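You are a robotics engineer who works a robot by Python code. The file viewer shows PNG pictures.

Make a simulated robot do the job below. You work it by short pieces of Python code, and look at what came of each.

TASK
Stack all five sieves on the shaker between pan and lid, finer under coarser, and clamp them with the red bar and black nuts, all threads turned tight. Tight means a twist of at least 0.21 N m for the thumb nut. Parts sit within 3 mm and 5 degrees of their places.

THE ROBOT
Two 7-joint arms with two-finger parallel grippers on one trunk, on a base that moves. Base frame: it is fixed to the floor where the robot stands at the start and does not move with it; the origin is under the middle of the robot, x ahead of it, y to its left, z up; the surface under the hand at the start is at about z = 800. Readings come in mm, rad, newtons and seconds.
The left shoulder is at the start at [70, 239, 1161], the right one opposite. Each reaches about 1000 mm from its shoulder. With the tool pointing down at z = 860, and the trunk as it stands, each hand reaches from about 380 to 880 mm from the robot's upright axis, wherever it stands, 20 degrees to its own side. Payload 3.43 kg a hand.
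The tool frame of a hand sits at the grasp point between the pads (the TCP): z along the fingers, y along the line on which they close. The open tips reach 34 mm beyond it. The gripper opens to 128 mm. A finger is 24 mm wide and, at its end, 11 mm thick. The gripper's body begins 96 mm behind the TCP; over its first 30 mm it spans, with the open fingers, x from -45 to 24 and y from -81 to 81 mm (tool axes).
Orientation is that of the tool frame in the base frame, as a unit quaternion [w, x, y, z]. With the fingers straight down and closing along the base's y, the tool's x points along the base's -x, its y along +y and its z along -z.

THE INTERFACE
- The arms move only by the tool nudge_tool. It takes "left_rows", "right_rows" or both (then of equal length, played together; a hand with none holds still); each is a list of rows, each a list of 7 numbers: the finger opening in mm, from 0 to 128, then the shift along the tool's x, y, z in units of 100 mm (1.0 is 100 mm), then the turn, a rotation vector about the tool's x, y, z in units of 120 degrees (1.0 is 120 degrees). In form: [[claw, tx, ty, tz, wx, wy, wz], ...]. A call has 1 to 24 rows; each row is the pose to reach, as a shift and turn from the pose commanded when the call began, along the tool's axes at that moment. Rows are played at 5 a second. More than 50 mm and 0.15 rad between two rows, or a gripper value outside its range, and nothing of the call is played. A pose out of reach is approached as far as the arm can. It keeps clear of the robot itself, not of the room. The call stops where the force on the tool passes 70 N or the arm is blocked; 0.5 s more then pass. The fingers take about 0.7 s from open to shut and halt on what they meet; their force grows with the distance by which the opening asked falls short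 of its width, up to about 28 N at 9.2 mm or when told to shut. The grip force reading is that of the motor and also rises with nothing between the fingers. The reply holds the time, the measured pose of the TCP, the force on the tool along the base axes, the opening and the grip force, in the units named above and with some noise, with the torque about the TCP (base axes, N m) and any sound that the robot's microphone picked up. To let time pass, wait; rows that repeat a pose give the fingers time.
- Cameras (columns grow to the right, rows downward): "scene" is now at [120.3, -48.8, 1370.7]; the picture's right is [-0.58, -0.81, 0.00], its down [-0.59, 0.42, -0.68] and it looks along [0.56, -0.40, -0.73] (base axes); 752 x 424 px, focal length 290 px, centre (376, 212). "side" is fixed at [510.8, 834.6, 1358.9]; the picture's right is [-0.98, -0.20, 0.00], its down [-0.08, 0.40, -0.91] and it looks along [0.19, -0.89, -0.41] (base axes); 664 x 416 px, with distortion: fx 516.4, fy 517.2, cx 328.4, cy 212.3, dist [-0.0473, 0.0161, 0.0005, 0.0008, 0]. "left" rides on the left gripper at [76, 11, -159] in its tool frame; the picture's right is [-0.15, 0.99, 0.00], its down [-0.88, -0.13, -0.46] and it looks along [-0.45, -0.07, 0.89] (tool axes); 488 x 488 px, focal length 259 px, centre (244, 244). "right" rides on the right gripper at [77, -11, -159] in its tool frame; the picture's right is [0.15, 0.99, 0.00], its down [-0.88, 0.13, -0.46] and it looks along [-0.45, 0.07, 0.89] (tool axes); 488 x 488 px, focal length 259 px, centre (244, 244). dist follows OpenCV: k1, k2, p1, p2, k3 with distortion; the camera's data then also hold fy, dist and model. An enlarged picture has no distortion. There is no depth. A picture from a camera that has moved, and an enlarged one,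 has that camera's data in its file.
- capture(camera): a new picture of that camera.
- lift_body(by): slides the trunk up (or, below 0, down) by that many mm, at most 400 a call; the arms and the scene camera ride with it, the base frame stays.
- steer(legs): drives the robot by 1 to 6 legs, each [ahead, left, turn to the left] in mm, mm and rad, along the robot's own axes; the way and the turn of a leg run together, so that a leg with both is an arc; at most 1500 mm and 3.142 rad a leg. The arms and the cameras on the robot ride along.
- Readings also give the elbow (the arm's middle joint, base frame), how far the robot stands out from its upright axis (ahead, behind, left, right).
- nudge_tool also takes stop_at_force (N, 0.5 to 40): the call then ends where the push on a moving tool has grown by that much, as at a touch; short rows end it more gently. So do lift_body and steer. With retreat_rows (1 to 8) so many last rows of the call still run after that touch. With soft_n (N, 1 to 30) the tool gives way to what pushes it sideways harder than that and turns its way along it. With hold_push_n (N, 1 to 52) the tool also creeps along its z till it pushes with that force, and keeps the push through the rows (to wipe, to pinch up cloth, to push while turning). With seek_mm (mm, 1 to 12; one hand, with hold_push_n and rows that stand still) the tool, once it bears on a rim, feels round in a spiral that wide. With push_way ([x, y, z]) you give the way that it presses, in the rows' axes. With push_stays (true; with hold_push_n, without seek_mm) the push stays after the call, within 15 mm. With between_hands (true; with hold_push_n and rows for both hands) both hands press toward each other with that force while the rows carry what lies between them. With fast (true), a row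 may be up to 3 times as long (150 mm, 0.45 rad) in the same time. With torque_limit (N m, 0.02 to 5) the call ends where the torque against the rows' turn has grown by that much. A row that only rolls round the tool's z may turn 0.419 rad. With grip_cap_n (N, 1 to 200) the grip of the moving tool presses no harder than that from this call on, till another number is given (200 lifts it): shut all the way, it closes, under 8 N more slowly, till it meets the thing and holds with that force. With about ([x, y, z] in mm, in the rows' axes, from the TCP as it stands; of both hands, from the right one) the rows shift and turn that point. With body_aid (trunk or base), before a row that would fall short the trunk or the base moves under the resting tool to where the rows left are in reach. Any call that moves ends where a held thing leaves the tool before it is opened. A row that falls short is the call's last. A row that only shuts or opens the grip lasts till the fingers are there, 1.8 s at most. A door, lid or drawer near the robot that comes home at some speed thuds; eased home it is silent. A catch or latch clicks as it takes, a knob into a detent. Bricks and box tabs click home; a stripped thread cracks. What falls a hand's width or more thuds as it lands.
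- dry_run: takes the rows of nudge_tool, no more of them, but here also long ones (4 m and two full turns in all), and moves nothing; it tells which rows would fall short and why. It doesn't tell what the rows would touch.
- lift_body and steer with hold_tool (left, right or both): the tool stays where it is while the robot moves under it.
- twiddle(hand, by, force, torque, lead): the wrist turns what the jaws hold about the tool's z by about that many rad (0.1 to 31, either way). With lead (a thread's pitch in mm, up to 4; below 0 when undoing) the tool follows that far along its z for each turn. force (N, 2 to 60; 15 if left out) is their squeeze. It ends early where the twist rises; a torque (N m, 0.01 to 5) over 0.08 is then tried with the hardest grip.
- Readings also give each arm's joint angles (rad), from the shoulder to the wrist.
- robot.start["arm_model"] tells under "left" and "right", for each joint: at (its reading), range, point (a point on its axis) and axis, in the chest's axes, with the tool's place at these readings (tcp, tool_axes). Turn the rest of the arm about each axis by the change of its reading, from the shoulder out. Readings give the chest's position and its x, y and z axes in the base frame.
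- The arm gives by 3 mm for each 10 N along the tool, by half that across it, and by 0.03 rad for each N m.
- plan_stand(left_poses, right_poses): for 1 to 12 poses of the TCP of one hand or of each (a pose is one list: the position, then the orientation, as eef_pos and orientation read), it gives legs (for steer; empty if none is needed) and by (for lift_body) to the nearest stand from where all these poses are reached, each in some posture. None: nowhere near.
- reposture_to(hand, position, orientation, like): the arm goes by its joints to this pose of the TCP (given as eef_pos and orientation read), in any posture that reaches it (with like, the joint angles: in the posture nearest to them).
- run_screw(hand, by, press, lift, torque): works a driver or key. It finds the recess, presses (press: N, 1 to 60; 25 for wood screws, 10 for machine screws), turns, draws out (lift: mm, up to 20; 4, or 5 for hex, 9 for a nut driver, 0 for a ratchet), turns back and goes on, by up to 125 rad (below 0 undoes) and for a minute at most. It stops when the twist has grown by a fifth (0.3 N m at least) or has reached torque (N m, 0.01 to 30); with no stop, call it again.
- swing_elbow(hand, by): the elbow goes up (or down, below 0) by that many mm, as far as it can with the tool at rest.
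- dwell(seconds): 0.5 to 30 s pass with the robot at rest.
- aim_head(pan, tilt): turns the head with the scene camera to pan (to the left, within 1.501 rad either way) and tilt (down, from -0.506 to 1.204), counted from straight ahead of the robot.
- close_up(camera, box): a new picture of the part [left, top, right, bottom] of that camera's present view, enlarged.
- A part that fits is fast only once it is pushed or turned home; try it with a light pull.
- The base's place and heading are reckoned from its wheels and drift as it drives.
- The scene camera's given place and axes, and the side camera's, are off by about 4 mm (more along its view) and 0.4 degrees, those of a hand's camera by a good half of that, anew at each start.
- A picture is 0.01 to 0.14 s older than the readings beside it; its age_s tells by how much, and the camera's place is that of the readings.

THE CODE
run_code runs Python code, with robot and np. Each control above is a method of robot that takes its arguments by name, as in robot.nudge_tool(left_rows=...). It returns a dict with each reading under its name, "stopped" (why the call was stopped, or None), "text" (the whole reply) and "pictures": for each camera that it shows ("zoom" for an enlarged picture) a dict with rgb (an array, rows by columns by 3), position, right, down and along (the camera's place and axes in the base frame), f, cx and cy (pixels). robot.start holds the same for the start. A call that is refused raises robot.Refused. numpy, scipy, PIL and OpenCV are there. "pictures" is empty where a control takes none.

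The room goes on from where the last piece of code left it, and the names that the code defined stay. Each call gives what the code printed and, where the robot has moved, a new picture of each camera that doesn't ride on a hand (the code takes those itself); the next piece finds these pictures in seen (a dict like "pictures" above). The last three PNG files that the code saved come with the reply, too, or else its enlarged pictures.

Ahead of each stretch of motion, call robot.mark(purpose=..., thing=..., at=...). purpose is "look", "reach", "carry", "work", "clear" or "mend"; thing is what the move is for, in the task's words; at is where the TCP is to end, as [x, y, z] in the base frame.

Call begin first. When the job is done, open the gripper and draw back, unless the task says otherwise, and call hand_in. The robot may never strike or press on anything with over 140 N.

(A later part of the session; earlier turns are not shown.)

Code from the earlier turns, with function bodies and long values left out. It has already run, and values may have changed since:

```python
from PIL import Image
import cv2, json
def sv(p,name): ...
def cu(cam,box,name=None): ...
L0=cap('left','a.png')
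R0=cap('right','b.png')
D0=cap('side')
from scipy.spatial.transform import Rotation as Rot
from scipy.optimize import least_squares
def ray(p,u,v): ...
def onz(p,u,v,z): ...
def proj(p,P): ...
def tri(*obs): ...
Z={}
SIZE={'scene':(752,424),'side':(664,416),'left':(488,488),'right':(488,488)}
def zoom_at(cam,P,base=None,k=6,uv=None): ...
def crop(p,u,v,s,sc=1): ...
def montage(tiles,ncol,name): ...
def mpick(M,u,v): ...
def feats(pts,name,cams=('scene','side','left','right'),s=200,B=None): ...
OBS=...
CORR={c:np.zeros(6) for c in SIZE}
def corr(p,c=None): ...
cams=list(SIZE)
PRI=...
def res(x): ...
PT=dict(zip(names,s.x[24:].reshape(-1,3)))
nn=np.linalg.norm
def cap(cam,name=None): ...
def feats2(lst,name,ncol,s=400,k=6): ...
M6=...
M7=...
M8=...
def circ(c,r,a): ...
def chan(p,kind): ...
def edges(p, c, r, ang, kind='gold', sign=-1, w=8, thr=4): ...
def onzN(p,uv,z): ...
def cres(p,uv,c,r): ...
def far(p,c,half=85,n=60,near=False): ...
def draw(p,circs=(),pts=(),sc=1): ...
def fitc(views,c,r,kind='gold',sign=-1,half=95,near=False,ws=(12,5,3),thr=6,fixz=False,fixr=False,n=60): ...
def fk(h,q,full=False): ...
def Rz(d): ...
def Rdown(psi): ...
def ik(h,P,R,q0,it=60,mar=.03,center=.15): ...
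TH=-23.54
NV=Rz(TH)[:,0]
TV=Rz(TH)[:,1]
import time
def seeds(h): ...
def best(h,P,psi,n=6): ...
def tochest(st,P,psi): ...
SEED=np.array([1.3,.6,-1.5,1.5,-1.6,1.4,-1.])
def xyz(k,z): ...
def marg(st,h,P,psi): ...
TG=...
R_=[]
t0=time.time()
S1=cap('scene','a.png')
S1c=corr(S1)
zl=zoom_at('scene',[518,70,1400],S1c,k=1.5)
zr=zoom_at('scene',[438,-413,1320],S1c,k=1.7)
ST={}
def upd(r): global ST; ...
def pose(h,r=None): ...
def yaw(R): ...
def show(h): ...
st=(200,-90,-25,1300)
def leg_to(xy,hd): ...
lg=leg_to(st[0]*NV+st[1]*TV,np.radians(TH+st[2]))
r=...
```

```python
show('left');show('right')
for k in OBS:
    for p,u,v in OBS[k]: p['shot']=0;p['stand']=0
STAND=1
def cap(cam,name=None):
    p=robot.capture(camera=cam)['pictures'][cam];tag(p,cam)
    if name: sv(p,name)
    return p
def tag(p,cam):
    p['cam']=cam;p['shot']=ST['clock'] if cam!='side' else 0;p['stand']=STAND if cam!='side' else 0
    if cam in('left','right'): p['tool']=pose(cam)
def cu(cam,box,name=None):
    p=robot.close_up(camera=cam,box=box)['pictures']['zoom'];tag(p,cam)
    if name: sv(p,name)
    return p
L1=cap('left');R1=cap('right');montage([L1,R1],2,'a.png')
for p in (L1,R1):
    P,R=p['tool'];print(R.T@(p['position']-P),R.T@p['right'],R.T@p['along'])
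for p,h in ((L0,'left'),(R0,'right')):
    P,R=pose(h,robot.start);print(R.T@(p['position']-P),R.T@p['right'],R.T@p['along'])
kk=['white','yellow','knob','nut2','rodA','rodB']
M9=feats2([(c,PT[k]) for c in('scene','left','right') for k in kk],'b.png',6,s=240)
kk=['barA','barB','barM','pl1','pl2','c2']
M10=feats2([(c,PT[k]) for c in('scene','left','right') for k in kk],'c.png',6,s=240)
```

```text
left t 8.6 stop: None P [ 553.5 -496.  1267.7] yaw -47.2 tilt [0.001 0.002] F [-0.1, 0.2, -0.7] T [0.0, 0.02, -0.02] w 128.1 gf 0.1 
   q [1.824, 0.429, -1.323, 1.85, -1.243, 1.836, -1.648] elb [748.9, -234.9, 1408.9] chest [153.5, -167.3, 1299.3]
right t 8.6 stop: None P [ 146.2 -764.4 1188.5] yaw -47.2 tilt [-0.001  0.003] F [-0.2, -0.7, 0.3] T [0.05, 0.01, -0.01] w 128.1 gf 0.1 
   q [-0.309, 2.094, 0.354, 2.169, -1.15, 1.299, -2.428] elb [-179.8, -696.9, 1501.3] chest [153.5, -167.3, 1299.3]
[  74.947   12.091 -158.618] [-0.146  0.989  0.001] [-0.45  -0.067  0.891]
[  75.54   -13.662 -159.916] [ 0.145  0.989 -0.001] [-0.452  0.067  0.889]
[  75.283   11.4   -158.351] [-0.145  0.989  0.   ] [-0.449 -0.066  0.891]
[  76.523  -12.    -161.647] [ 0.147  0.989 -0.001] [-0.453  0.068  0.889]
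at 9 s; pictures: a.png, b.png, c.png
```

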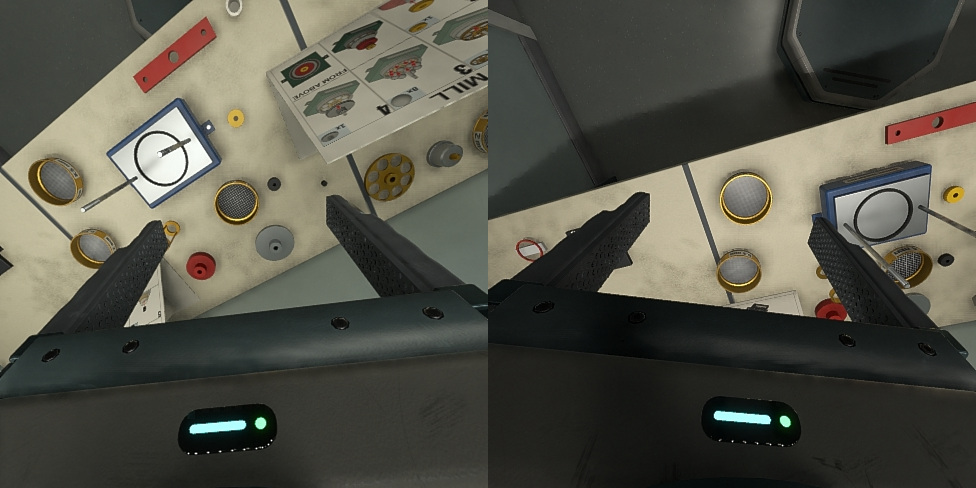

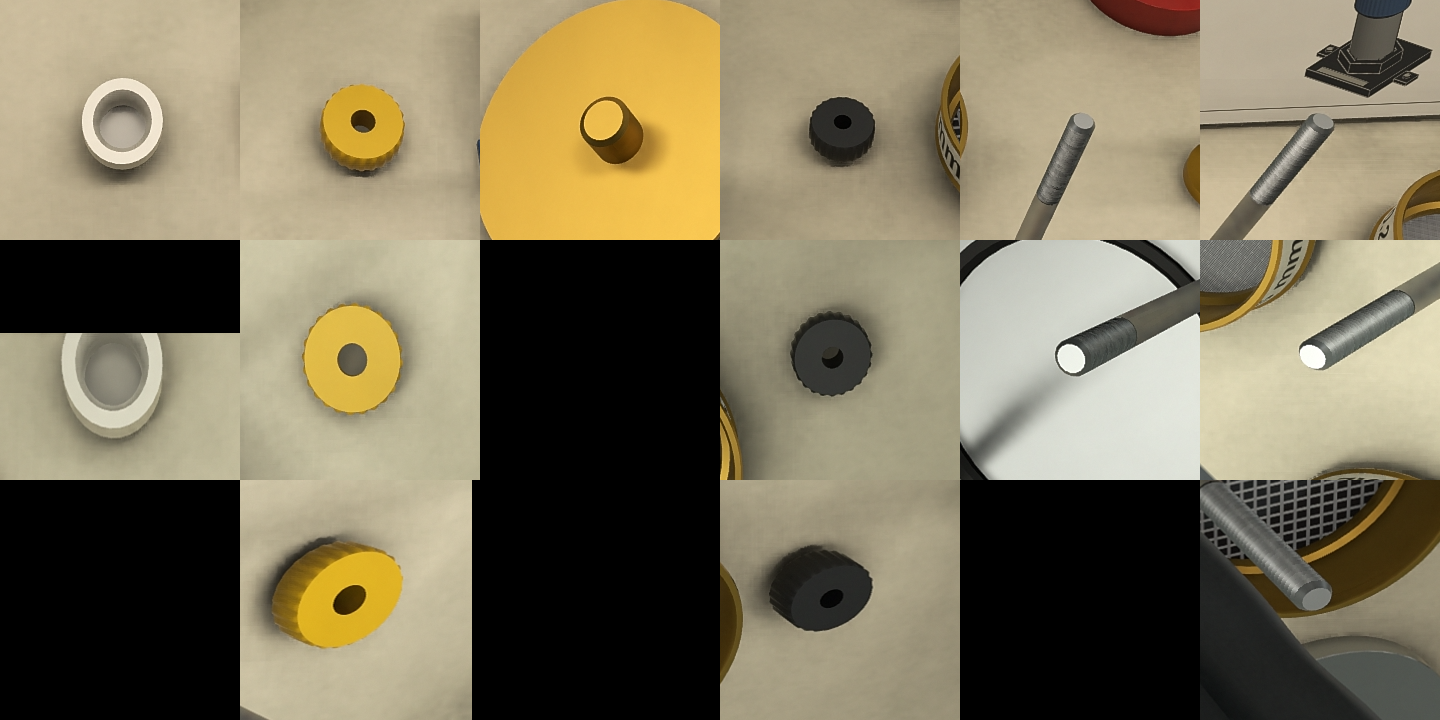

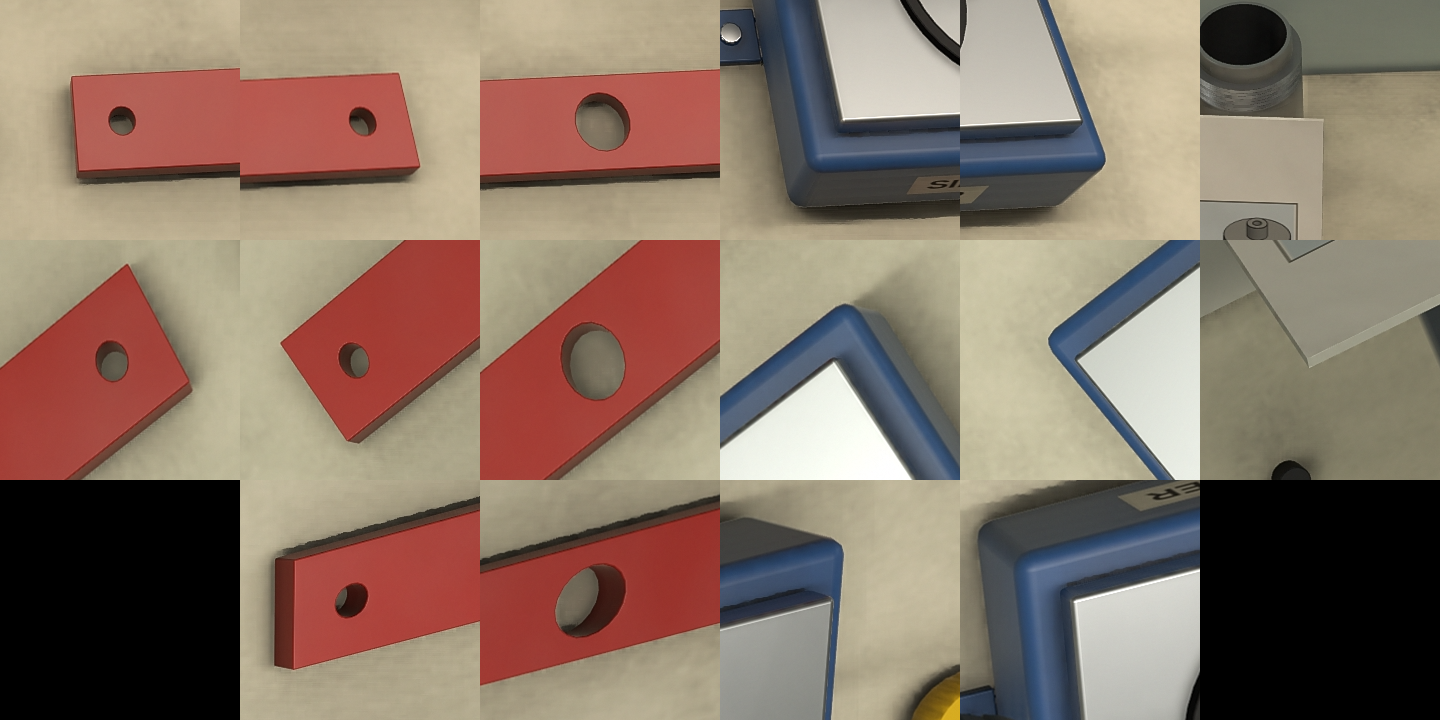

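```python
def add(M,d):
    for k,l in d.items():
        for u,v in l: OBS.setdefault(k,[]).append(mpick(M,u,v))
add(M9,{'white':[(122.3,120.7)],'yellow':[(363,121.2),(352.2,359.5),(349.5,600)],'knob':[(602.7,120)],'nut2':[(842.7,122),(832.5,357.7),(831.5,598.5)],'rodA':[(1083.5,121.2),(1071.3,358.3)],'rodB':[(1323.3,121.3),(1313,356.5),(1316.3,599)]})
add(M10,{'barA':[(122,121),(112,361)],'barB':[(362.5,121.3),(354,360.5),(351.5,600.3)],'barM':[(602.7,121.7),(593,361.3),(590.3,600.7)],'barc1':[(72,76.5),(188,382.5)],'barc2':[(76.5,170.5),(127.5,264.5)],'barc3':[(398.5,73),(347.5,440.5),(294,669)],'pl1':[(842,121),(835,361),(831,601)],'pl2':[(1082,121),(1076,360),(1073,601)],'c2':[(1323,122),(1311.5,357.5)]})
for k in OBS:
    for p,u,v in OBS[k]:
        if 'shot' not in p: print('untagged',k)
ODO={0:np.zeros(3),1:np.zeros(3)}
OC=np.array([420.,-600,0])
def odo(p,o):
    Rm=Rz(np.degrees(o[2]));q=dict(p)
    for k in('right','down','along'): q[k]=Rm@p[k]
    q['position']=Rm@(p['position']-OC)+OC+[o[0],o[1],0];return q
def W(p): return odo(corr(p),ODO[p['stand']])
GRP=[['nut1','nut2'],['rodA','rodB'],['barA','barc1','barc2','barM','barB','barc3'],['pl1','pl2','pl3'],['tray2','tray3'],['c1','c2']]
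def BA():
    names=list(OBS);X0=np.array([PT[n] for n in names])
    shots=sorted({(p['cam'],p['shot']) for n in names for p,_,_ in OBS[n] if p['cam']!='side'});ns=len(shots)
    sts=[k for k in ODO if k];no=len(sts)
    by={}
    for i,n in enumerate(names):
        for p,u,v in OBS[n]:
            by.setdefault((p['cam'],p['shot']),[p,[],[],[]]);e=by[(p['cam'],p['shot'])]
            e[1].append(i);e[2].append([(u-p['cx'])/p['f'],(v-p['cy'])/p['f']]);e[3].append(p['f']/(1.5 if n[:2] in('tr','pl','c1','c2') else .7))
    def res(x):
        C=x[:24].reshape(4,6);Sx=x[24:24+6*ns].reshape(-1,6);O=x[24+6*ns:24+6*ns+3*no].reshape(-1,3);X=x[24+6*ns+3*no:].reshape(-1,3);r=[]
        for key,(p,ii,xy,w) in by.items():
            c=C[cams.index(key[0])]+(Sx[shots.index(key)] if key in shots else 0)
            q=corr(p,c)
            if p['stand']: q=odo(q,O[sts.index(p['stand'])])
            q.update(f=1,cx=0,cy=0)
            r.append(((proj(q,X[ii])-xy)*np.array(w)[:,None]).ravel())
        r+=[C[i]/PRI[c] for i,c in enumerate(cams)]
        r+=[(Sx/np.r_[[.001]*3,[.4]*3]).ravel(),(O/[5,5,.01]).ravel()]
        D=dict(zip(names,X))
        for grp in GRP:
            zs=np.array([D[g][2] for g in grp]);r.append((zs-zs.mean())/.15)
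        return np.concatenate(r)
    s=least_squares(res,np.r_[np.zeros(24+6*ns+3*no),X0.ravel()],x_scale='jac');x=s.x
    print('rms',np.sqrt(np.mean(s.fun**2)),np.abs(s.fun).max())
    for c,v in zip(cams,x[:24].reshape(4,6)): CORR[c]=v;print(c,v[:3]*57.3,v[3:])
    for k,v in zip(shots,x[24:24+6*ns].reshape(-1,6)): print(k,v[:3]*57.3,v[3:])
    for k,v in zip(sts,x[24+6*ns:24+6*ns+3*no].reshape(-1,3)): ODO[k]=v;print('odo',k,v)
    for n,P in zip(names,x[24+6*ns+3*no:].reshape(-1,3)): PT[n]=P
    print({n:PT[n].round(1).tolist() for n in names})
BA()
print(nn(PT['rodA']-PT['rodB']),nn(PT['barA']-PT['barB']),nn(PT['barc1']-PT['barc2']),nn(PT['barc1']-PT['barc3']))
def toolcam(p):
    # camera in tool frame, nominal mount
    h=p['cam'];s=1 if h=='left' else -1;q=dict(p)
    al=np.array([-.451,-.067*s,.890]);al/=nn(al);ri=np.array([-.146*s,.989,0]);ri-=al*(ri@al);ri/=nn(ri)
    q.update(position=np.array([76.,11,-159]) if s>0 else np.array([77.,-11,-159]),along=al,right=ri,down=np.cross(al,ri));return q
T=[]
for h in('left','right'):
    for y in(-64,64):
        z=zoom_at(h,[0,y,34],toolcam(cap(h)));u,v=proj(toolcam(z),[0,y,30])[0];T.append(crop(z,u,v,300,1.5))
        print(h,y,proj(corr(toolcam(T[-1])),[[12,y,34],[-12,y,34]]).round(1).tolist())
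for t in T: t['rgb']=(255*(t['rgb']/255)**.6).astype(np.uint8)
MF=montage(T,4,'a.png')
```

```text
rms 0.6157629643972388 2.744123541268872
scene [-0.269  0.439 -0.319] [-0.36   0.543 -5.351]
side [-0.123 -0.02   0.074] [-0.201 -0.615 -4.187]
left [0.225 0.148 0.109] [-0.992 -0.038 -0.762]
right [-0.016  0.052 -0.018] [-0.335  0.153  2.501]
('left', 0) [ 0.015  0.015 -0.012] [-0.14  -0.159  0.194]
('left', 8.6) [0.01  0.002 0.024] [ 0.085  0.157 -0.213]
('right', 0) [-0.02  -0.027 -0.002] [0.039 0.126 0.015]
('right', 8.6) [ 0.019  0.032 -0.   ] [-0.058 -0.118  0.049]
('scene', 0) [-0.006  0.026  0.002] [-0.015 -0.077 -0.176]
('scene', 8.6) [-0.004 -0.008 -0.014] [0.009 0.087 0.142]
odo 1 [0.754 0.72  0.   ]
{'white': [399.8, -297.4, 818.7], 'yellow': [504.1, -448.4, 816.8], 'knob': [498.7, -146.9, 838.0], 'nut1': [895.3, 155.4, 816.7], 'nut2': [657.8, -514.7, 816.7], 'rodA': [448.0, -534.0, 1070.2], 'rodB': [390.2, -666.2, 1070.2], 'barA': [372.8, -361.3, 811.5], 'barc1': [395.3, -352.1, 811.4], 'barc2': [365.0, -338.0, 811.2], 'tray2': [505.5, -52.9, 806.4], 'tray3': [585.3, 130.5, 806.7], 'mscrew': [715.2, 105.0, 808.2], 'mill': [753.1, 189.3, 970.2], 'c1': [840.6, -48.1, 1065.7], 'c2': [639.0, -417.2, 1065.7], 'barM': [343.3, -427.2, 811.5], 'barB': [314.0, -493.1, 811.5], 'barc3': [322.0, -516.0, 811.4], 'pl1': [398.3, -495.8, 860.9], 'pl2': [328.5, -655.3, 860.9], 'pl3': [510.2, -543.9, 860.8]}
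144.25345719957056 144.28830696979904 33.41824674096976 179.61016323392204
left -64 [[205.8, 96.3], [278.9, 333.0]]
left 64 [[212.5, 86.0], [214.1, 345.8]]
right -64 [[230.6, 67.7], [229.6, 331.5]]
right 64 [[261.6, 79.6], [186.5, 319.2]]
at 9 s; pictures: a.png
```

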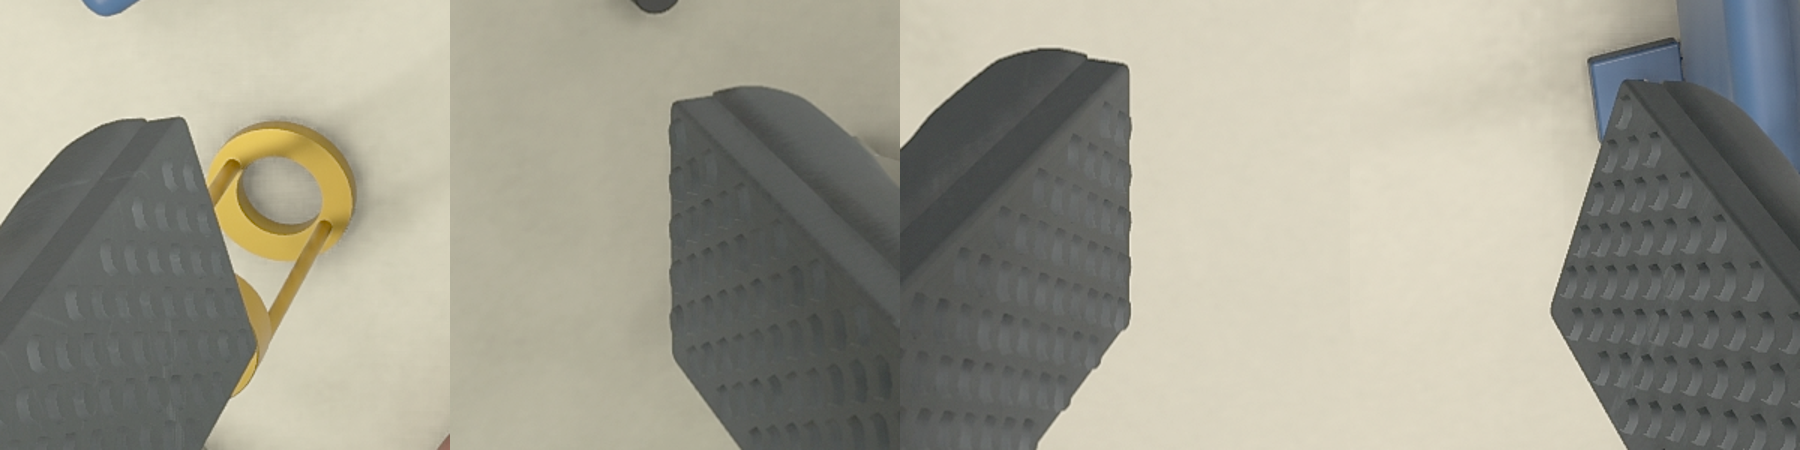

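```python
for M in (M6,M7,M8):
    for t in M['tiles']: t['stand']=0
Z['r_sh']['stand']=0
V0={'pan':M6['tiles'][0:3],'s1':M6['tiles'][3:5],'s2':M6['tiles'][5:6],'s4':M7['tiles'][0:1],'s02':M7['tiles'][1:3],'s05':M7['tiles'][4:6]}
def zv(cam,P,k=6):
    z=zoom_at(cam,P,W(cap(cam)),k=k)
    return None if z is None else W(z)
ex={'s2':['left'],'s4':['scene','left'],'s02':['scene','left','right'],'s05':['scene','left','right']}
for k in V0:
    vs=[W(t) for t in V0[k]]+[z for z in [zv(c,PT[k]-([0,0,0] if k!='s2' else [10,30,0]),5) for c in ex.get(k,[])] if z is not None]
    a=fitc(vs,PT[k],53.6,half=85,thr=10,ws=(8,4,3));b=fitc(vs,xyz(k,834.7),53.6,half=85,thr=10,ws=(8,4,3),fixz=True,fixr=True);print(k,a,b[:2]);PT[k]=b[0][:3]
rv=[W(t) for t in M8['tiles'][4:6]]+[W(Z['r_sh'])]+[zv(c,PT['ring'],5) for c in('scene','left','right')]
ro=fitc(rv,[419,-600,867.5],56,'log',1,half=75,thr=3,ws=(6,4,3));print('ring outer top',ro)
rb=fitc(rv,[419,-600,862],50.4,'log',-1,half=70,thr=3,ws=(6,4,3));print('ring inner bottom',rb)
PT['ring']=ro[0][:3]
lid=fitc([W(t) for t in M8['tiles'][:4]]+[zv('scene',PT['lid'],5)],PT['lid'],54,half=80);print(lid);PT['lid']=lid[0][:3]

def toRep(P):  # world -> reported base frame
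    o=ODO[STAND];return Rz(-np.degrees(o[2]))@(np.array(P,float)-OC-[o[0],o[1],0])+OC
def curve(pts,rad):
    pts=[np.array(p,float) for p in pts];out=[pts[0]]
    for i in range(1,len(pts)-1):
        a,b,c=pts[i-1:i+2];r_=rad[i-1] if np.ndim(rad) else rad
        ra=min(r_,nn(b-a)*(1 if i==1 else .5));rc=min(r_,nn(c-b)*(1 if i==len(pts)-2 else .5))
        p0=b+(a-b)/nn(a-b)*ra;p2=b+(c-b)/nn(c-b)*rc
        out+=[(1-t)**2*p0+2*t*(1-t)*b+t*t*p2 for t in np.linspace(0,1,20)]
    out=np.array(out+[pts[-1]]);s=np.r_[0,np.cumsum(nn(np.diff(out,axis=0),axis=1))]
    return out,s
def prof(n,ramp=4):
    k=np.arange(n)+.5;v=np.minimum(1,np.minimum(k,n-k)/ramp);return np.cumsum(v)/v.sum()
def plan(h,wps,R1=None,w=None,v=42,rad=80,span=(0,1),wspan=(0,1),nmin=2):
    P0,R0=pose(h);R1=R0 if R1 is None else R1
    C,s=curve([P0]+list(wps),rad);rv=Rot.from_matrix(R0.T@R1).as_rotvec()
    w0=GW[h];w=w0 if w is None else w
    for n in range(nmin,200):
        u=prof(n,3);Ps=np.stack([np.interp(u*s[-1],s,C[:,i]) for i in range(3)],1)
        f=np.clip((u-span[0])/(span[1]-span[0]),0,1)
        if np.diff(np.r_[0,u]).max()*s[-1]<=v and np.diff(np.r_[0,f]).max()*nn(rv)<=.145: break
    fw=np.clip((u-wspan[0])/(wspan[1]-wspan[0]),0,1)
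    return [(w0+(w-w0)*c,P,R0@Rot.from_rotvec(rv*a).as_matrix()) for P,a,c in zip(Ps,f,fw)]
def torows(path,P0,R0):
    return [[float(w)]+list(map(float,R0.T@(P-P0)/100))+list(map(float,Rot.from_matrix(R0.T@R).as_rotvec()/np.radians(120))) for w,P,R in path]
GW={'left':128,'right':128}
def dry(h,path):
    idx=np.unique(np.linspace(0,len(path)-1,min(24,len(path))).round().astype(int))
    return robot.dry_run(**{h+'_rows':torows([path[i] for i in idx],*pose(h))})['text']
def play(h,path,**kw):
    P0,R0=pose(h)
    for i in range(0,len(path),24):
        ch=path[i:i+24];r=upd(robot.nudge_tool(**{h+'_rows':torows(ch,P0,R0)},**kw));GW[h]=ch[-1][0]
        if r['stopped']: break
        P0,R0=ch[-1][1:]
    show(h)
    extra=[l for l in r['text'].split('\n') if not l.startswith(('left_','right_','clock','trunk travel','robot x','stands','chest','head'))]
    if extra: print('  ',extra)
    return r
def sim(h,path,step=3):
    q=np.array(ST[h+'_joint angles']);Cp=np.array(ST['chest position']);Ca=np.array(ST['chest axes'])
    for i,(w,P,R) in enumerate(path):
        q,e,m,el=ik(h,Ca@(P-Cp),Ca@R,q,it=14)
        if i%step==0 or i==len(path)-1: print(i,P.round(),'err %.1f'%e,q.round(2),(Ca.T@el+Cp).round())
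pa=plan('left',[toRep(xyz('pan',1215)),toRep(xyz('pan',930))],Rdown(TH+45),rad=110,span=(0,.75),v=46)
print(len(pa),dry('left',pa));sim('left',pa)
for uv in [(314,296),(425,230),(248,265)]: P=onz(W(cap('side')),*uv,803);print('card',P,P@NV,P@TV)
```

```text
pan (array([874.537,  57.692, 834.561,  53.531]), 0.5, [60, 60, 60]) (array([874.348,  57.781, 834.7  ,  53.6  ]), 0.5)
s1 (array([1046.798,   69.602,  834.96 ,   53.276]), 0.28, [60, 60]) (array([1046.835,   69.577,  834.7  ,   53.6  ]), 0.26)
s2 (array([ 989.073, -137.742,  834.67 ,   53.249]), 0.0, [60]) (array([ 988.818, -137.229,  834.7  ,   53.6  ]), 0.25)
s4 (array([ 608.306, -601.37 ,  834.374,   53.845]), 0.24, [60, 60, 60]) (array([ 608.356, -601.415,  834.7  ,   53.6  ]), 0.25)
s02 (array([ 366.931, -920.613,  834.333,   53.293]), 0.26, [60, 57, 60, 50, 60]) (array([ 366.808, -919.801,  834.7  ,   53.6  ]), 0.5)
s05 (array([ 232.757, -797.09 ,  834.262,   53.523]), 0.26, [52, 60, 60, 60, 60]) (array([ 232.687, -796.591,  834.7  ,   53.6  ]), 0.26)
ring outer top (array([ 419.172, -599.903,  867.802,   55.623]), 0.25, [60, 53, 60, 60, 60, 60])
ring inner bottom (array([ 419.25, -600.  ,  862.12,   50.29]), 0.25, [60, 56, 60, 60, 60, 60])
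(array([ 498.606, -146.873,  811.455,   54.36 ]), 0.25, [60, 60, 60, 60, 60])
23 every row is in reach
0 [ 557. -490. 1267.] err 0.0 [ 1.93  0.46 -1.47  1.86 -1.19  1.72 -1.69] [ 746. -216. 1442.]
3 [ 609. -400. 1259.] err 0.0 [ 2.08  0.71 -1.66  2.04 -1.12  1.61 -1.62] [ 768. -104. 1466.]
6 [ 676. -285. 1248.] err 0.0 [ 2.15  1.04 -1.72  2.17 -1.14  1.69 -1.56] [ 776.   33. 1429.]
9 [ 742. -170. 1237.] err 0.0 [ 2.16  1.36 -1.7   2.17 -1.21  1.86 -1.6 ] [ 749.  150. 1364.]
12 [ 809.  -55. 1226.] err 0.0 [ 1.21  1.62 -0.74  2.04 -1.33  1.98 -1.74] [ 697.  231. 1322.]
15 [ 866.   44. 1172.] err 0.0 [ 0.86  1.91 -0.8   1.87 -1.34  1.59 -1.93] [ 627.  283. 1395.]
18 [ 874.   57. 1041.] err 0.0 [ 0.71  1.89 -1.05  1.87 -1.42  1.21 -1.92] [ 640.  273. 1393.]
21 [874.  57. 937.] err 0.0 [ 0.6   1.79 -1.18  1.82 -1.52  0.99 -1.88] [ 670.  254. 1358.]
22 [874.  57. 930.] err 0.0 [ 0.58  1.78 -1.18  1.81 -1.53  0.97 -1.88] [ 673.  252. 1355.]
card [709.832  18.987 803.   ] 643.17775923091 300.9058720696222
card [ 510.104 -315.667  803.   ] 593.7277608234848 -85.6678531837252
card [875.658 -67.869 803.   ] 829.8934142899209 287.507262252788
at 9 s; pictures: scene, side, 240_zoom.png, 242_zoom.png, 244_zoom.png
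```

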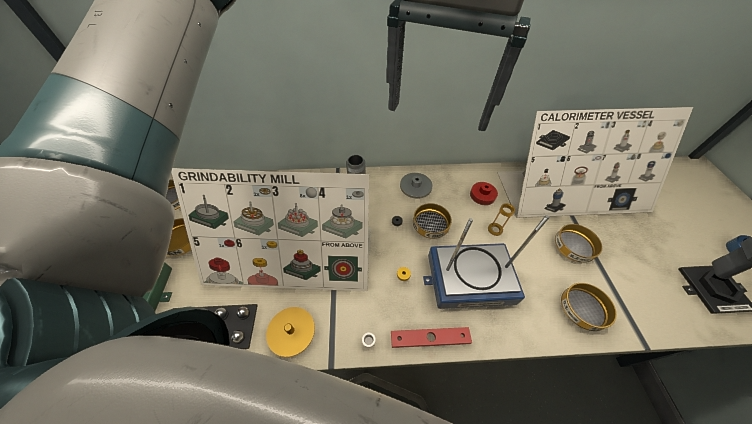

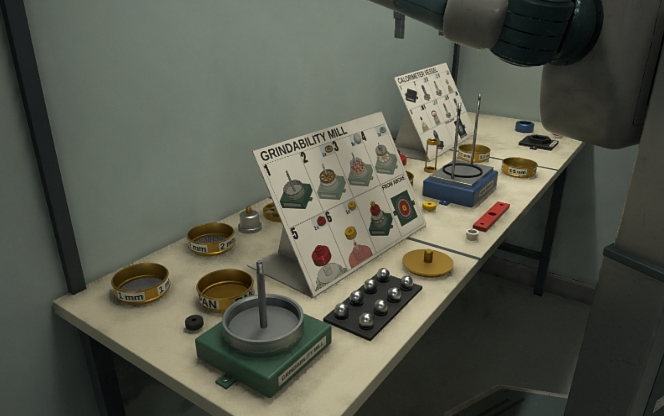

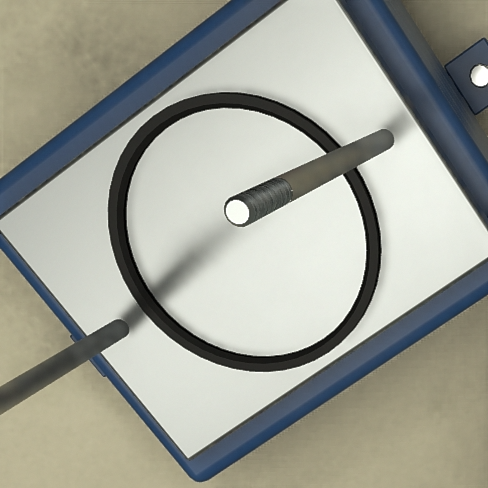

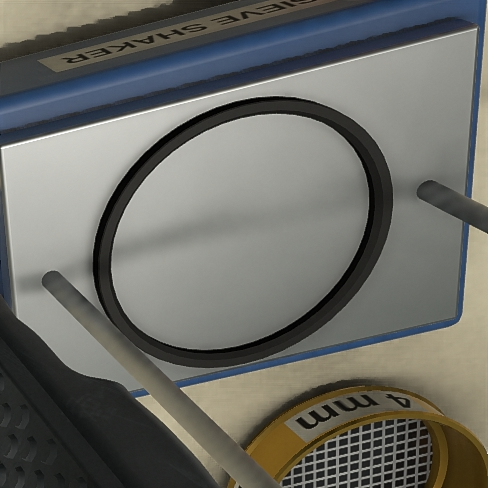

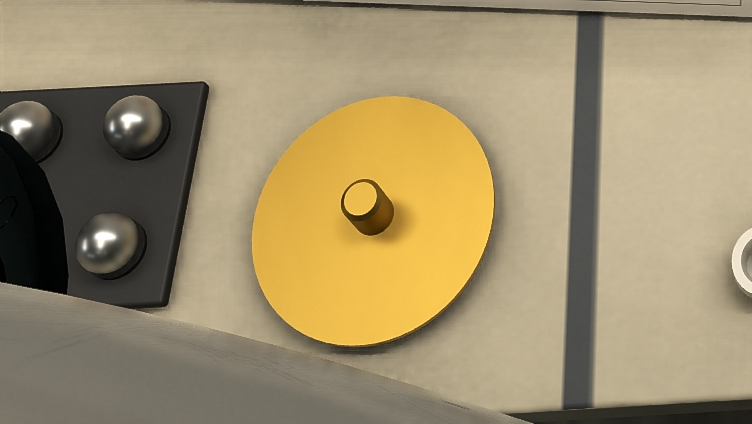

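```python
for k in V0: PT[k][2]=834.4
PT['s02'][:2]=[366.9,-920.5];PT['s05'][:2]=[232.7,-797];PT['pan'][:2]=[874.6,57.7]
pa=plan('left',[toRep([800,-250,1165]),toRep(xyz('pan',1160)),toRep(xyz('pan',915))],Rdown(TH+45),rad=[150,85],span=(0,.72),v=47)
print(len(pa),[p[1].round().tolist() for p in pa[10:]]);d=dry('left',pa);print(d)
if d=='every row is in reach':
    robot.mark(purpose='reach',thing='pan',at=toRep(xyz('pan',848)).tolist())
    play('left',pa)
    La=cap('left','a.png')
    z=zv('left',PT['pan'],1.8);f=fitc([z],PT['pan'],53.6,half=85,thr=10);print(f,fitc([z],PT['pan'],53.6,half=85,thr=10,fixz=True))
    sv(draw(z,[(PT['pan'],53.6)],sc=2),'b.png')
```

```text
22 [[817.0, -164.0, 1165.0], [831.0, -119.0, 1163.0], [842.0, -74.0, 1162.0], [853.0, -29.0, 1161.0], [864.0, 15.0, 1154.0], [872.0, 47.0, 1123.0], [874.0, 57.0, 1078.0], [874.0, 57.0, 1031.0], [874.0, 57.0, 985.0], [874.0, 57.0, 946.0], [874.0, 57.0, 923.0], [874.0, 57.0, 915.0]]
every row is in reach
left t 14.4 stop: None P [875.   57.3 915.2] yaw 21.2 tilt [-0.     0.002] F [0.2, -0.5, -0.7] T [-0.02, 0.01, -0.02] w 128.1 gf 0.0 
   q [1.616, 1.766, -2.016, 1.801, -1.677, 1.182, -1.89] elb [652.5, 277.2, 1282.4] chest [153.7, -164.4, 1298.3]
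   ["left joints allow a turn about the tool's z of: [1.047, -4.887]"]
(array([875.247,  57.687, 834.025,  52.203]), 0.41, [60]) (array([875.132,  57.66 , 834.4  ,  52.122]), 0.41, [60])
at 14 s; pictures: scene, side, a.png, b.png
```

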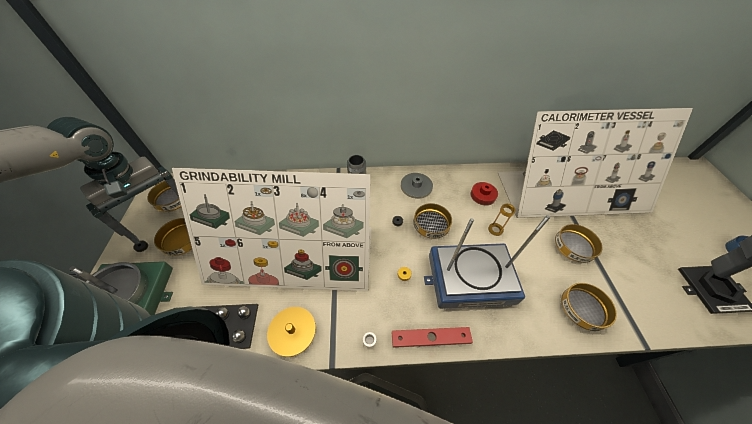

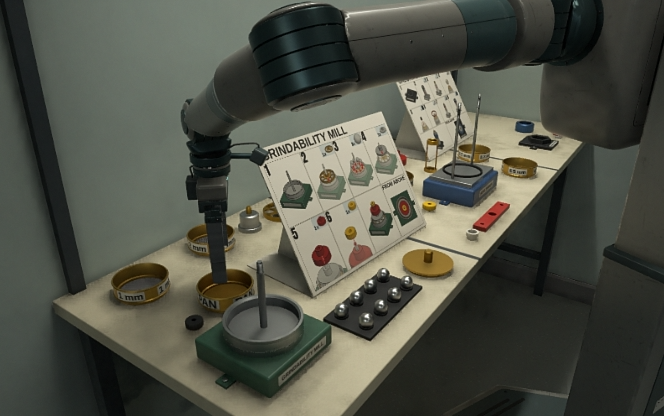

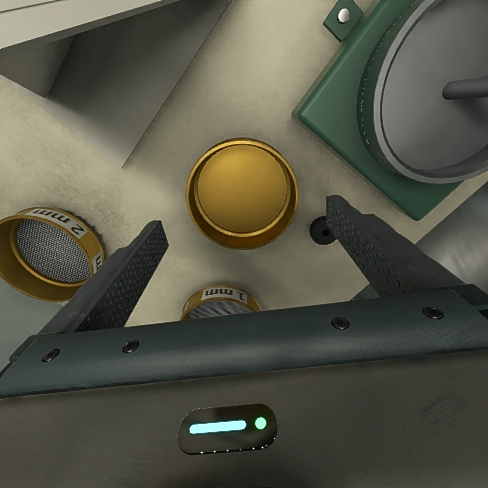

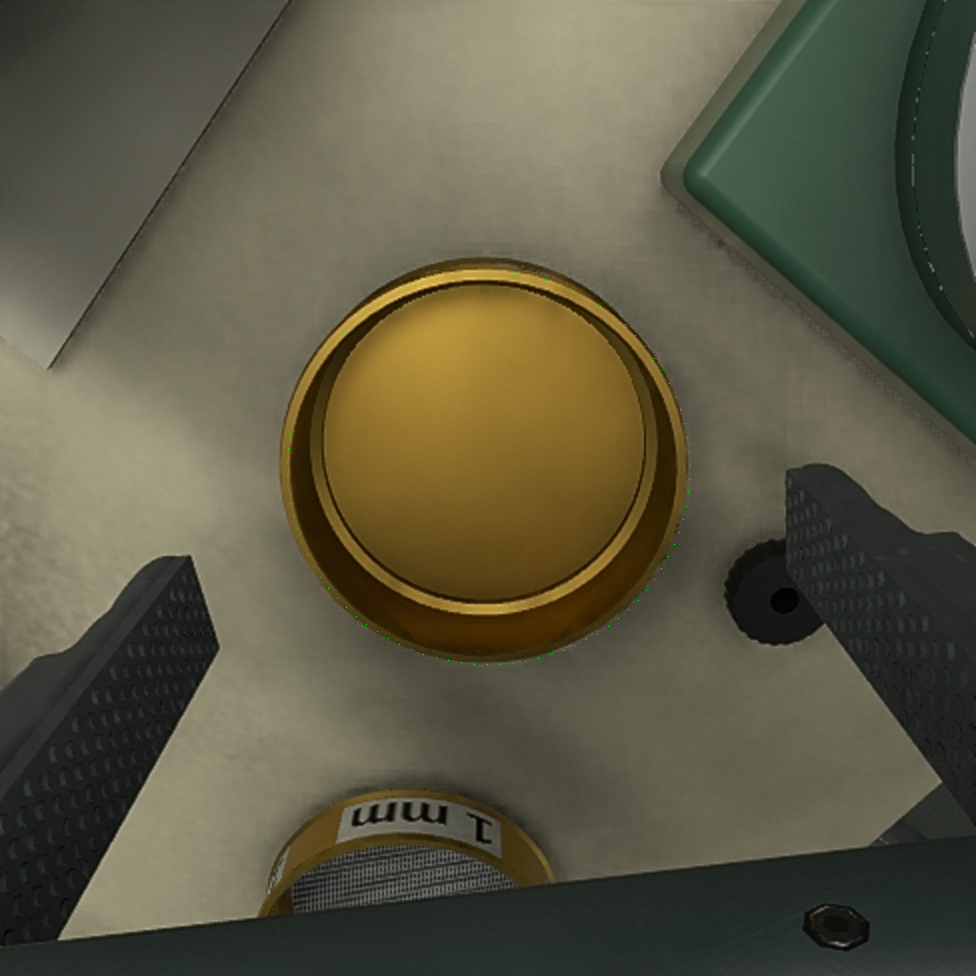

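```python
def big(cam,box,k=4):
    Wd,H=SIZE[cam];tw,th=Wd//k,H//k
    l,t,r,b=[int(round(x)) for x in box];l=max(l,0);t=max(t,0);r=min(r,Wd);b=min(b,H)
    nx=max(1,-(-(r-l)//tw));ny=max(1,-(-(b-t)//th))
    l=min(max(0,(l+r-nx*tw)//2),Wd-nx*tw);t=min(max(0,(t+b-ny*th)//2),H-ny*th)
    I=np.zeros((ny*H,nx*Wd,3),np.uint8);q=None
    for j in range(ny):
        for i in range(nx):
            p=cu(cam,[l+i*tw,t+j*th,l+(i+1)*tw,t+(j+1)*th]);I[j*H:(j+1)*H,i*Wd:(i+1)*Wd]=p['rgb']
            if q is None: q=dict(p)
    q['rgb']=I;return q
def bigat(cam,c,r,k=4,m=4):
    uv=proj(W(cap(cam)),circ(c,r,np.linspace(0,6.28,30)))
    return W(big(cam,[*(uv.min(0)-m),*(uv.max(0)+m)],k))
def unwrap(p,c,r0,r1,ppm=10,na=720):
    a=np.linspace(0,2*np.pi,na,endpoint=False)+np.arctan2(p['position'][1]-c[1],p['position'][0]-c[0])-np.pi
    m=np.array([proj(p,circ(c,r,a)) for r in np.arange(r0,r1,1/ppm)]).astype(np.float32)-.5
    return cv2.remap(p['rgb'],m[...,0],m[...,1],cv2.INTER_LINEAR)
t0=time.time();bp=bigat('left',PT['pan'],55);print(time.time()-t0,bp['rgb'].shape,bp['f'])
sv(bp,'a.png')
f=fitc([bp],[875.2,57.7,834.4],52.5,'log',1,half=120,thr=1.5,fixz=True,ws=(6,4,3),n=120);print(f)
Image.fromarray(unwrap(bp,f[0][:3],44,58,ppm=30,na=1200)).save('b.png')
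sp=zv('side',[875,57,850],5)
P,R=pose('left');pts=proj(sp,[P+R@np.array([x,y,34]) for x in(-12,12) for y in(-64,64,75)])
sv(draw(sp,[(PT['pan'],53)],pts,sc=2),'c.png')
print(R.T@(bp['position']-P))
```

```text
0.8297560214996338 (488, 976, 3) 1034.6
(array([873.655,  57.642, 834.4  ,  52.851]), 0.5, [117])
[  75.243   11.313 -159.966]
at 14 s; pictures: a.png, b.png, c.png
```

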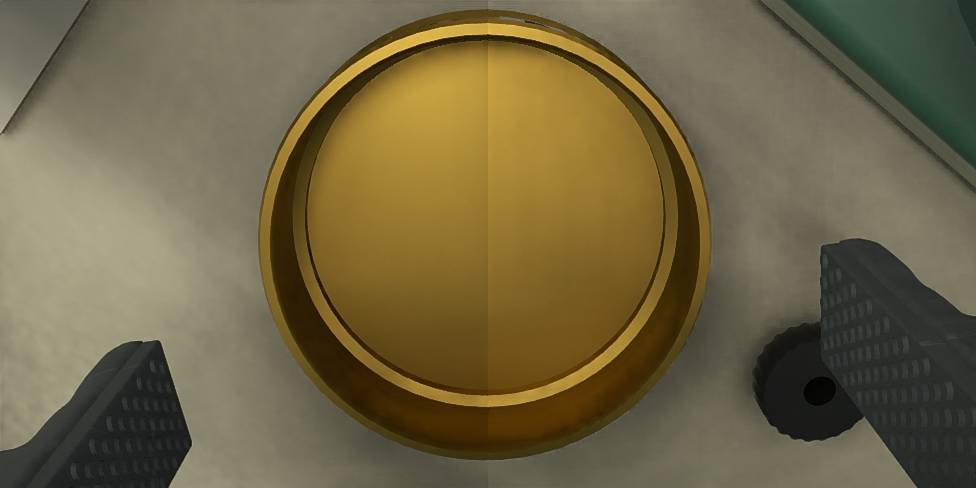

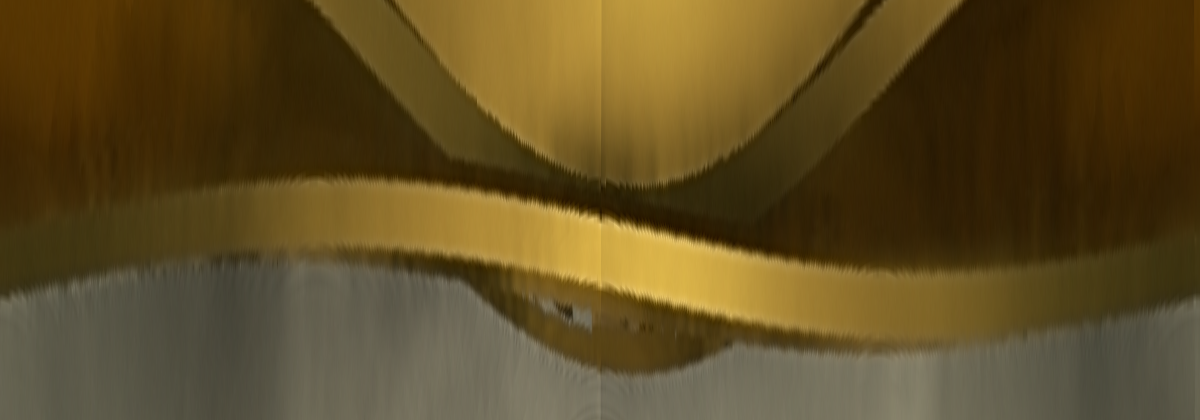

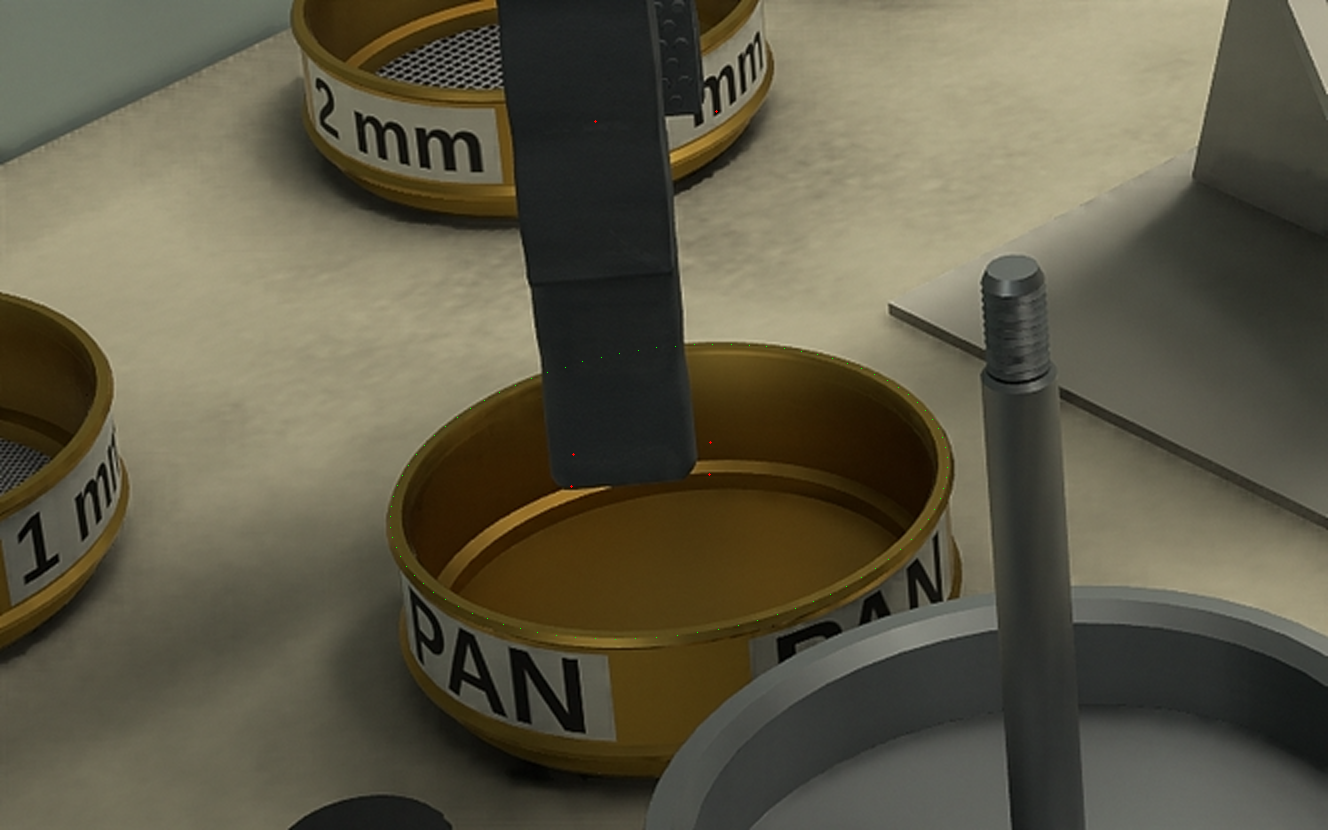

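```python
TIP={}
for h,tl,px in (('left',MF['tiles'][:2],[[(183,118),(257,350)],[(222,101),(223,355)]]),('right',MF['tiles'][2:],[[(229,65),(230,325)],[(275,80),(200,312)]])):
    def f(d):
        return np.concatenate([(proj(corr(toolcam(t)),np.array([[11.8,y*(1+d[3]),34],[-11.8,y*(1+d[3]),34]])+d[:3])-p).ravel()/2 for t,p,y in zip(tl,px,(-64,64))]+[[d[2]/1.5,d[3]/.008]])
    s=least_squares(f,np.zeros(4));print(h,s.x,s.fun.round(1))
    c=corr(toolcam(tl[0]));Rm=np.stack([c['right'],c['down'],c['along']],1)
    TIP[h]=(Rm.T@(np.array([0,0,34])+s.x[:3]-c['position']),Rm.T)
def camR(p): return np.stack([p['right'],p['down'],p['along']],1)
def tipw(p): return p['position']+camR(p)@TIP[p['cam']][0]
def rim(p,c,r=51.3,fixr=False,fixz=False,ws=(12,5,3),half=180,near=False):
    return fitc([p],c,r,'log',1,half=half,near=near,thr=1.5,fixz=fixz,fixr=fixr,ws=ws,n=180)
f=rim(bp,[874.5,56.5,834.4],fixz=True,ws=(6,4,3));print(f)
print('tip',tipw(bp),'eef',pose('left')[0],'tool z from cam',camR(bp)@TIP['left'][1][:,2])
for k in ('s2','s1'):
    b=bigat('left',PT[k],55);print(k,rim(b,PT[k],f[0][3],fixz=True,fixr=True,ws=(6,4,3),half=100 if k=='s2' else 55,near=True))
print('nut1',onz(bp,819.5,391,816.7))
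```

```text
left [-0.679 -0.766 -1.784  0.016] [ 0.2 -1.2 -0.1 -0.6 -0.1  0.3 -0.   1.5 -1.2  2. ]
right [ 0.511  0.525 -0.12   0.008] [ 0.6 -0.3 -0.4 -0.2 -0.2 -0.7 -0.   1.3 -0.1  1. ]
(array([874.194,  56.191, 834.4  ,  51.413]), 0.25, [179])
tip [876.381  58.212 883.167] eef [875.   57.3 915.2] tool z from cam [-0.002  0.001 -1.   ]
s2 (array([ 987.344, -137.13 ,  834.4  ,   51.413]), 0.53, [78])
s1 (array([1047.595,   70.983,  834.4  ,   51.413]), 0.96, [107])
nut1 [895.004 154.696 816.7  ]
at 14 s; pictures: 262_zoom.png, 264_zoom.png
```

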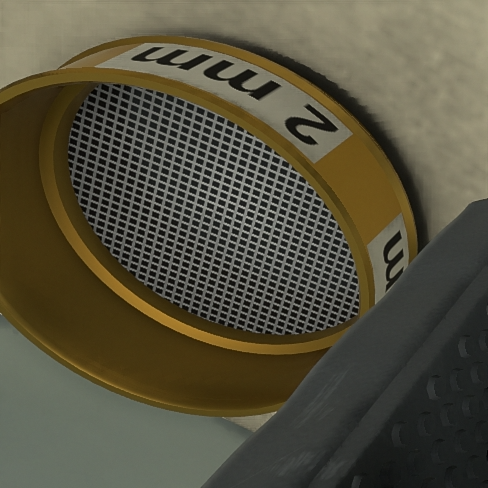

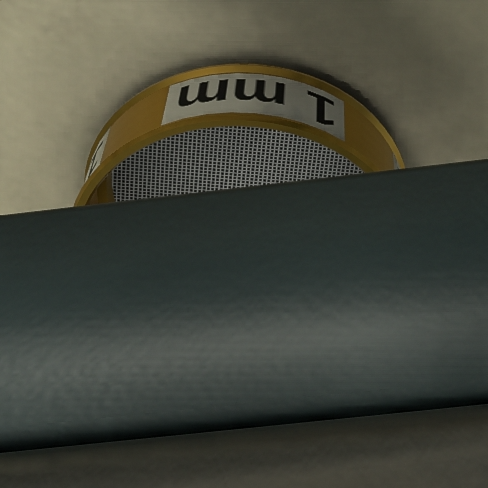

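```python
RI=51.4
P,R=pose('left');tg=np.r_[(P+f[0][:3]-tipw(bp))[:2],847]
robot.mark(purpose='reach',thing='pan',at=tg.tolist())
pa=plan('left',[tg],v=24,w=122);pa+=[(95,)+pa[-1][1:]]
play('left',pa)
La=W(cap('left','a.png'))
bp=bigat('left',PT['pan'],55);f=rim(bp,PT['pan'],RI,fixr=True);print(f,tipw(bp))
sv(zv('side',[875,57,830],5),'b.png')
```

```text
left t 16.4 stop: None P [872.8  54.7 848.3] yaw 21.2 tilt [ 0.002 -0.002] F [0.3, 0.4, -0.5] T [0.02, 0.04, 0.0] w 94.9 gf 0.1 
   q [1.515, 1.674, -2.14, 1.728, -1.677, 0.951, -1.861] elb [677.5, 252.7, 1285.2] chest [153.8, -164.5, 1298.3]
   ["left joints allow a turn about the tool's z of: [1.047, -4.712]"]
(array([875.684,  58.473, 834.167,  51.4  ]), 0.83, [23]) [873.549  55.208 816.367]
at 16 s; pictures: scene, side, a.png, b.png
```

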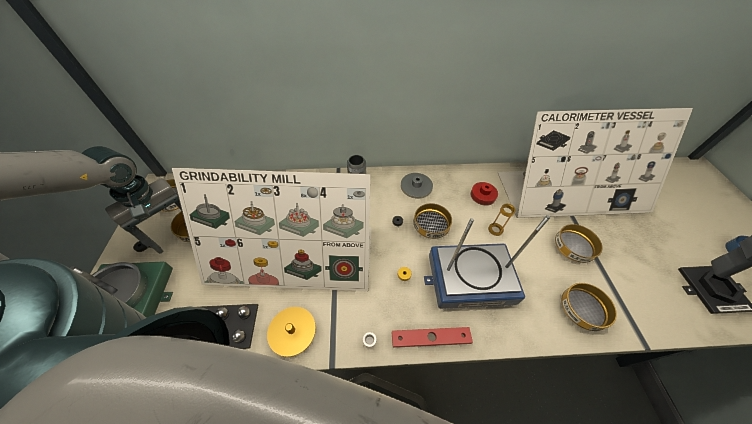

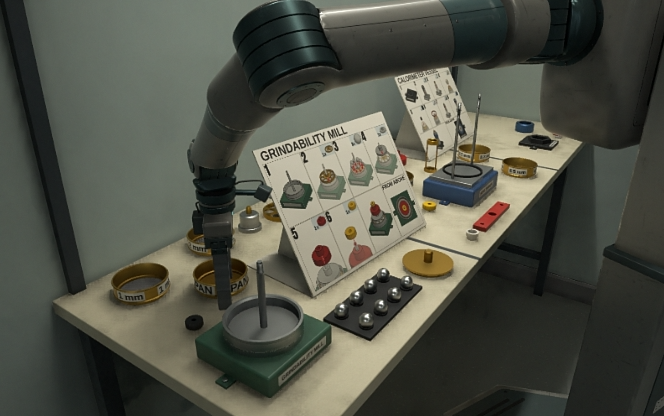

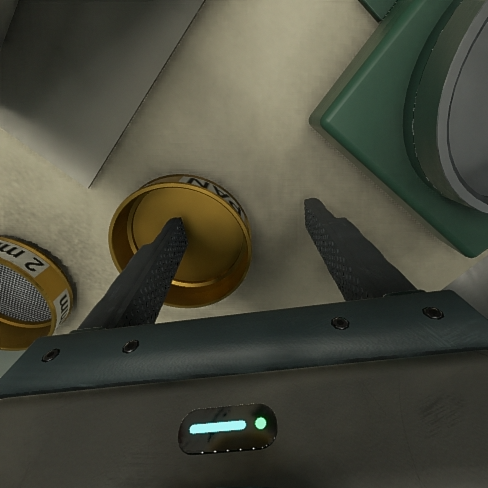

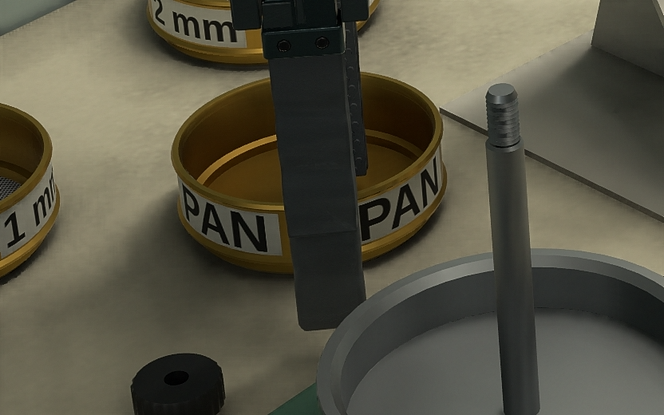

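```python
print(np.array(torows(pa,P,R)))
print(ST['text'])
g_=onz(La,180,245,834.4);bp=bigat('left',g_,58)
f=rim(bp,g_,RI,fixr=True,fixz=True,ws=(25,10,4,3));f=rim(bp,f[0][:3],RI,fixr=True);print(f)
P,R=pose('left');print('pan shift in tool',R.T@(f[0][:3]-PT['pan']))
sv(draw(bp,[(f[0][:3],RI)]),'a.png')
D1=cap('side');dd=np.abs(D1['rgb'].astype(int)-D0['rgb']).max(2)
Image.fromarray(np.clip(dd*4,0,255).astype(np.uint8)).resize((1328,832)).save('b.png')
```

```text
[[127.667   0.002  -0.001   0.038   0.      0.      0.   ]
 [126.667   0.006  -0.003   0.152   0.      0.      0.   ]
 [125.      0.014  -0.006   0.341   0.      0.      0.   ]
 [123.333   0.022  -0.01    0.53    0.      0.      0.   ]
 [122.333   0.026  -0.012   0.644   0.      0.      0.   ]
 [122.      0.028  -0.012   0.682   0.      0.      0.   ]
 [ 95.      0.028  -0.012   0.682   0.      0.      0.   ]]
clock: 16.4
left_eef_pos: [872.8, 54.7, 848.3]
left_orientation: [0.001, -0.184, 0.983, -0.001]
left_contact_force: [0.3, 0.4, -0.5]
left_wrist_torque: [0.02, 0.04, 0.0]
left_grip_width: 94.9
left_finger_force: 0.1
left_joint angles: [1.515, 1.674, -2.14, 1.728, -1.677, 0.951, -1.861]
left_elbow: [677.5, 252.7, 1285.2]
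right_eef_pos: [145.8, -765.5, 1188.9]
right_orientation: [-0.001, 0.4, 0.916, 0.0]
right_contact_force: [-0.3, 0.2, -0.7]
right_wrist_torque: [-0.03, 0.01, 0.01]
right_grip_width: 128.1
right_finger_force: 0.0
right_joint angles: [-0.316, 2.098, 0.356, 2.164, -1.15, 1.295, -2.429]
right_elbow: [-179.1, -697.0, 1502.3]
left joints allow a turn about the tool's z of: [1.047, -4.712]
trunk travel left (down, up): [-780.0, 160.0]
robot x, y, heading: [151.4, -161.2, -0.827]
stands out: [494.0, 299.0, 749.0, 691.0]
chest position: [153.8, -164.5, 1298.3]
chest axes: [[0.6786, -0.7345, -0.002], [0.7345, 0.6786, -0.0007], [0.0019, -0.001, 1.0]]
head pan, tilt: [0.358, 0.92]
(array([894.863,  12.975, 838.939,  51.4  ]), 1.23, [82])
pan shift in tool [ -2.722 -49.036  -4.42 ]
at 16 s; pictures: a.png, b.png
```

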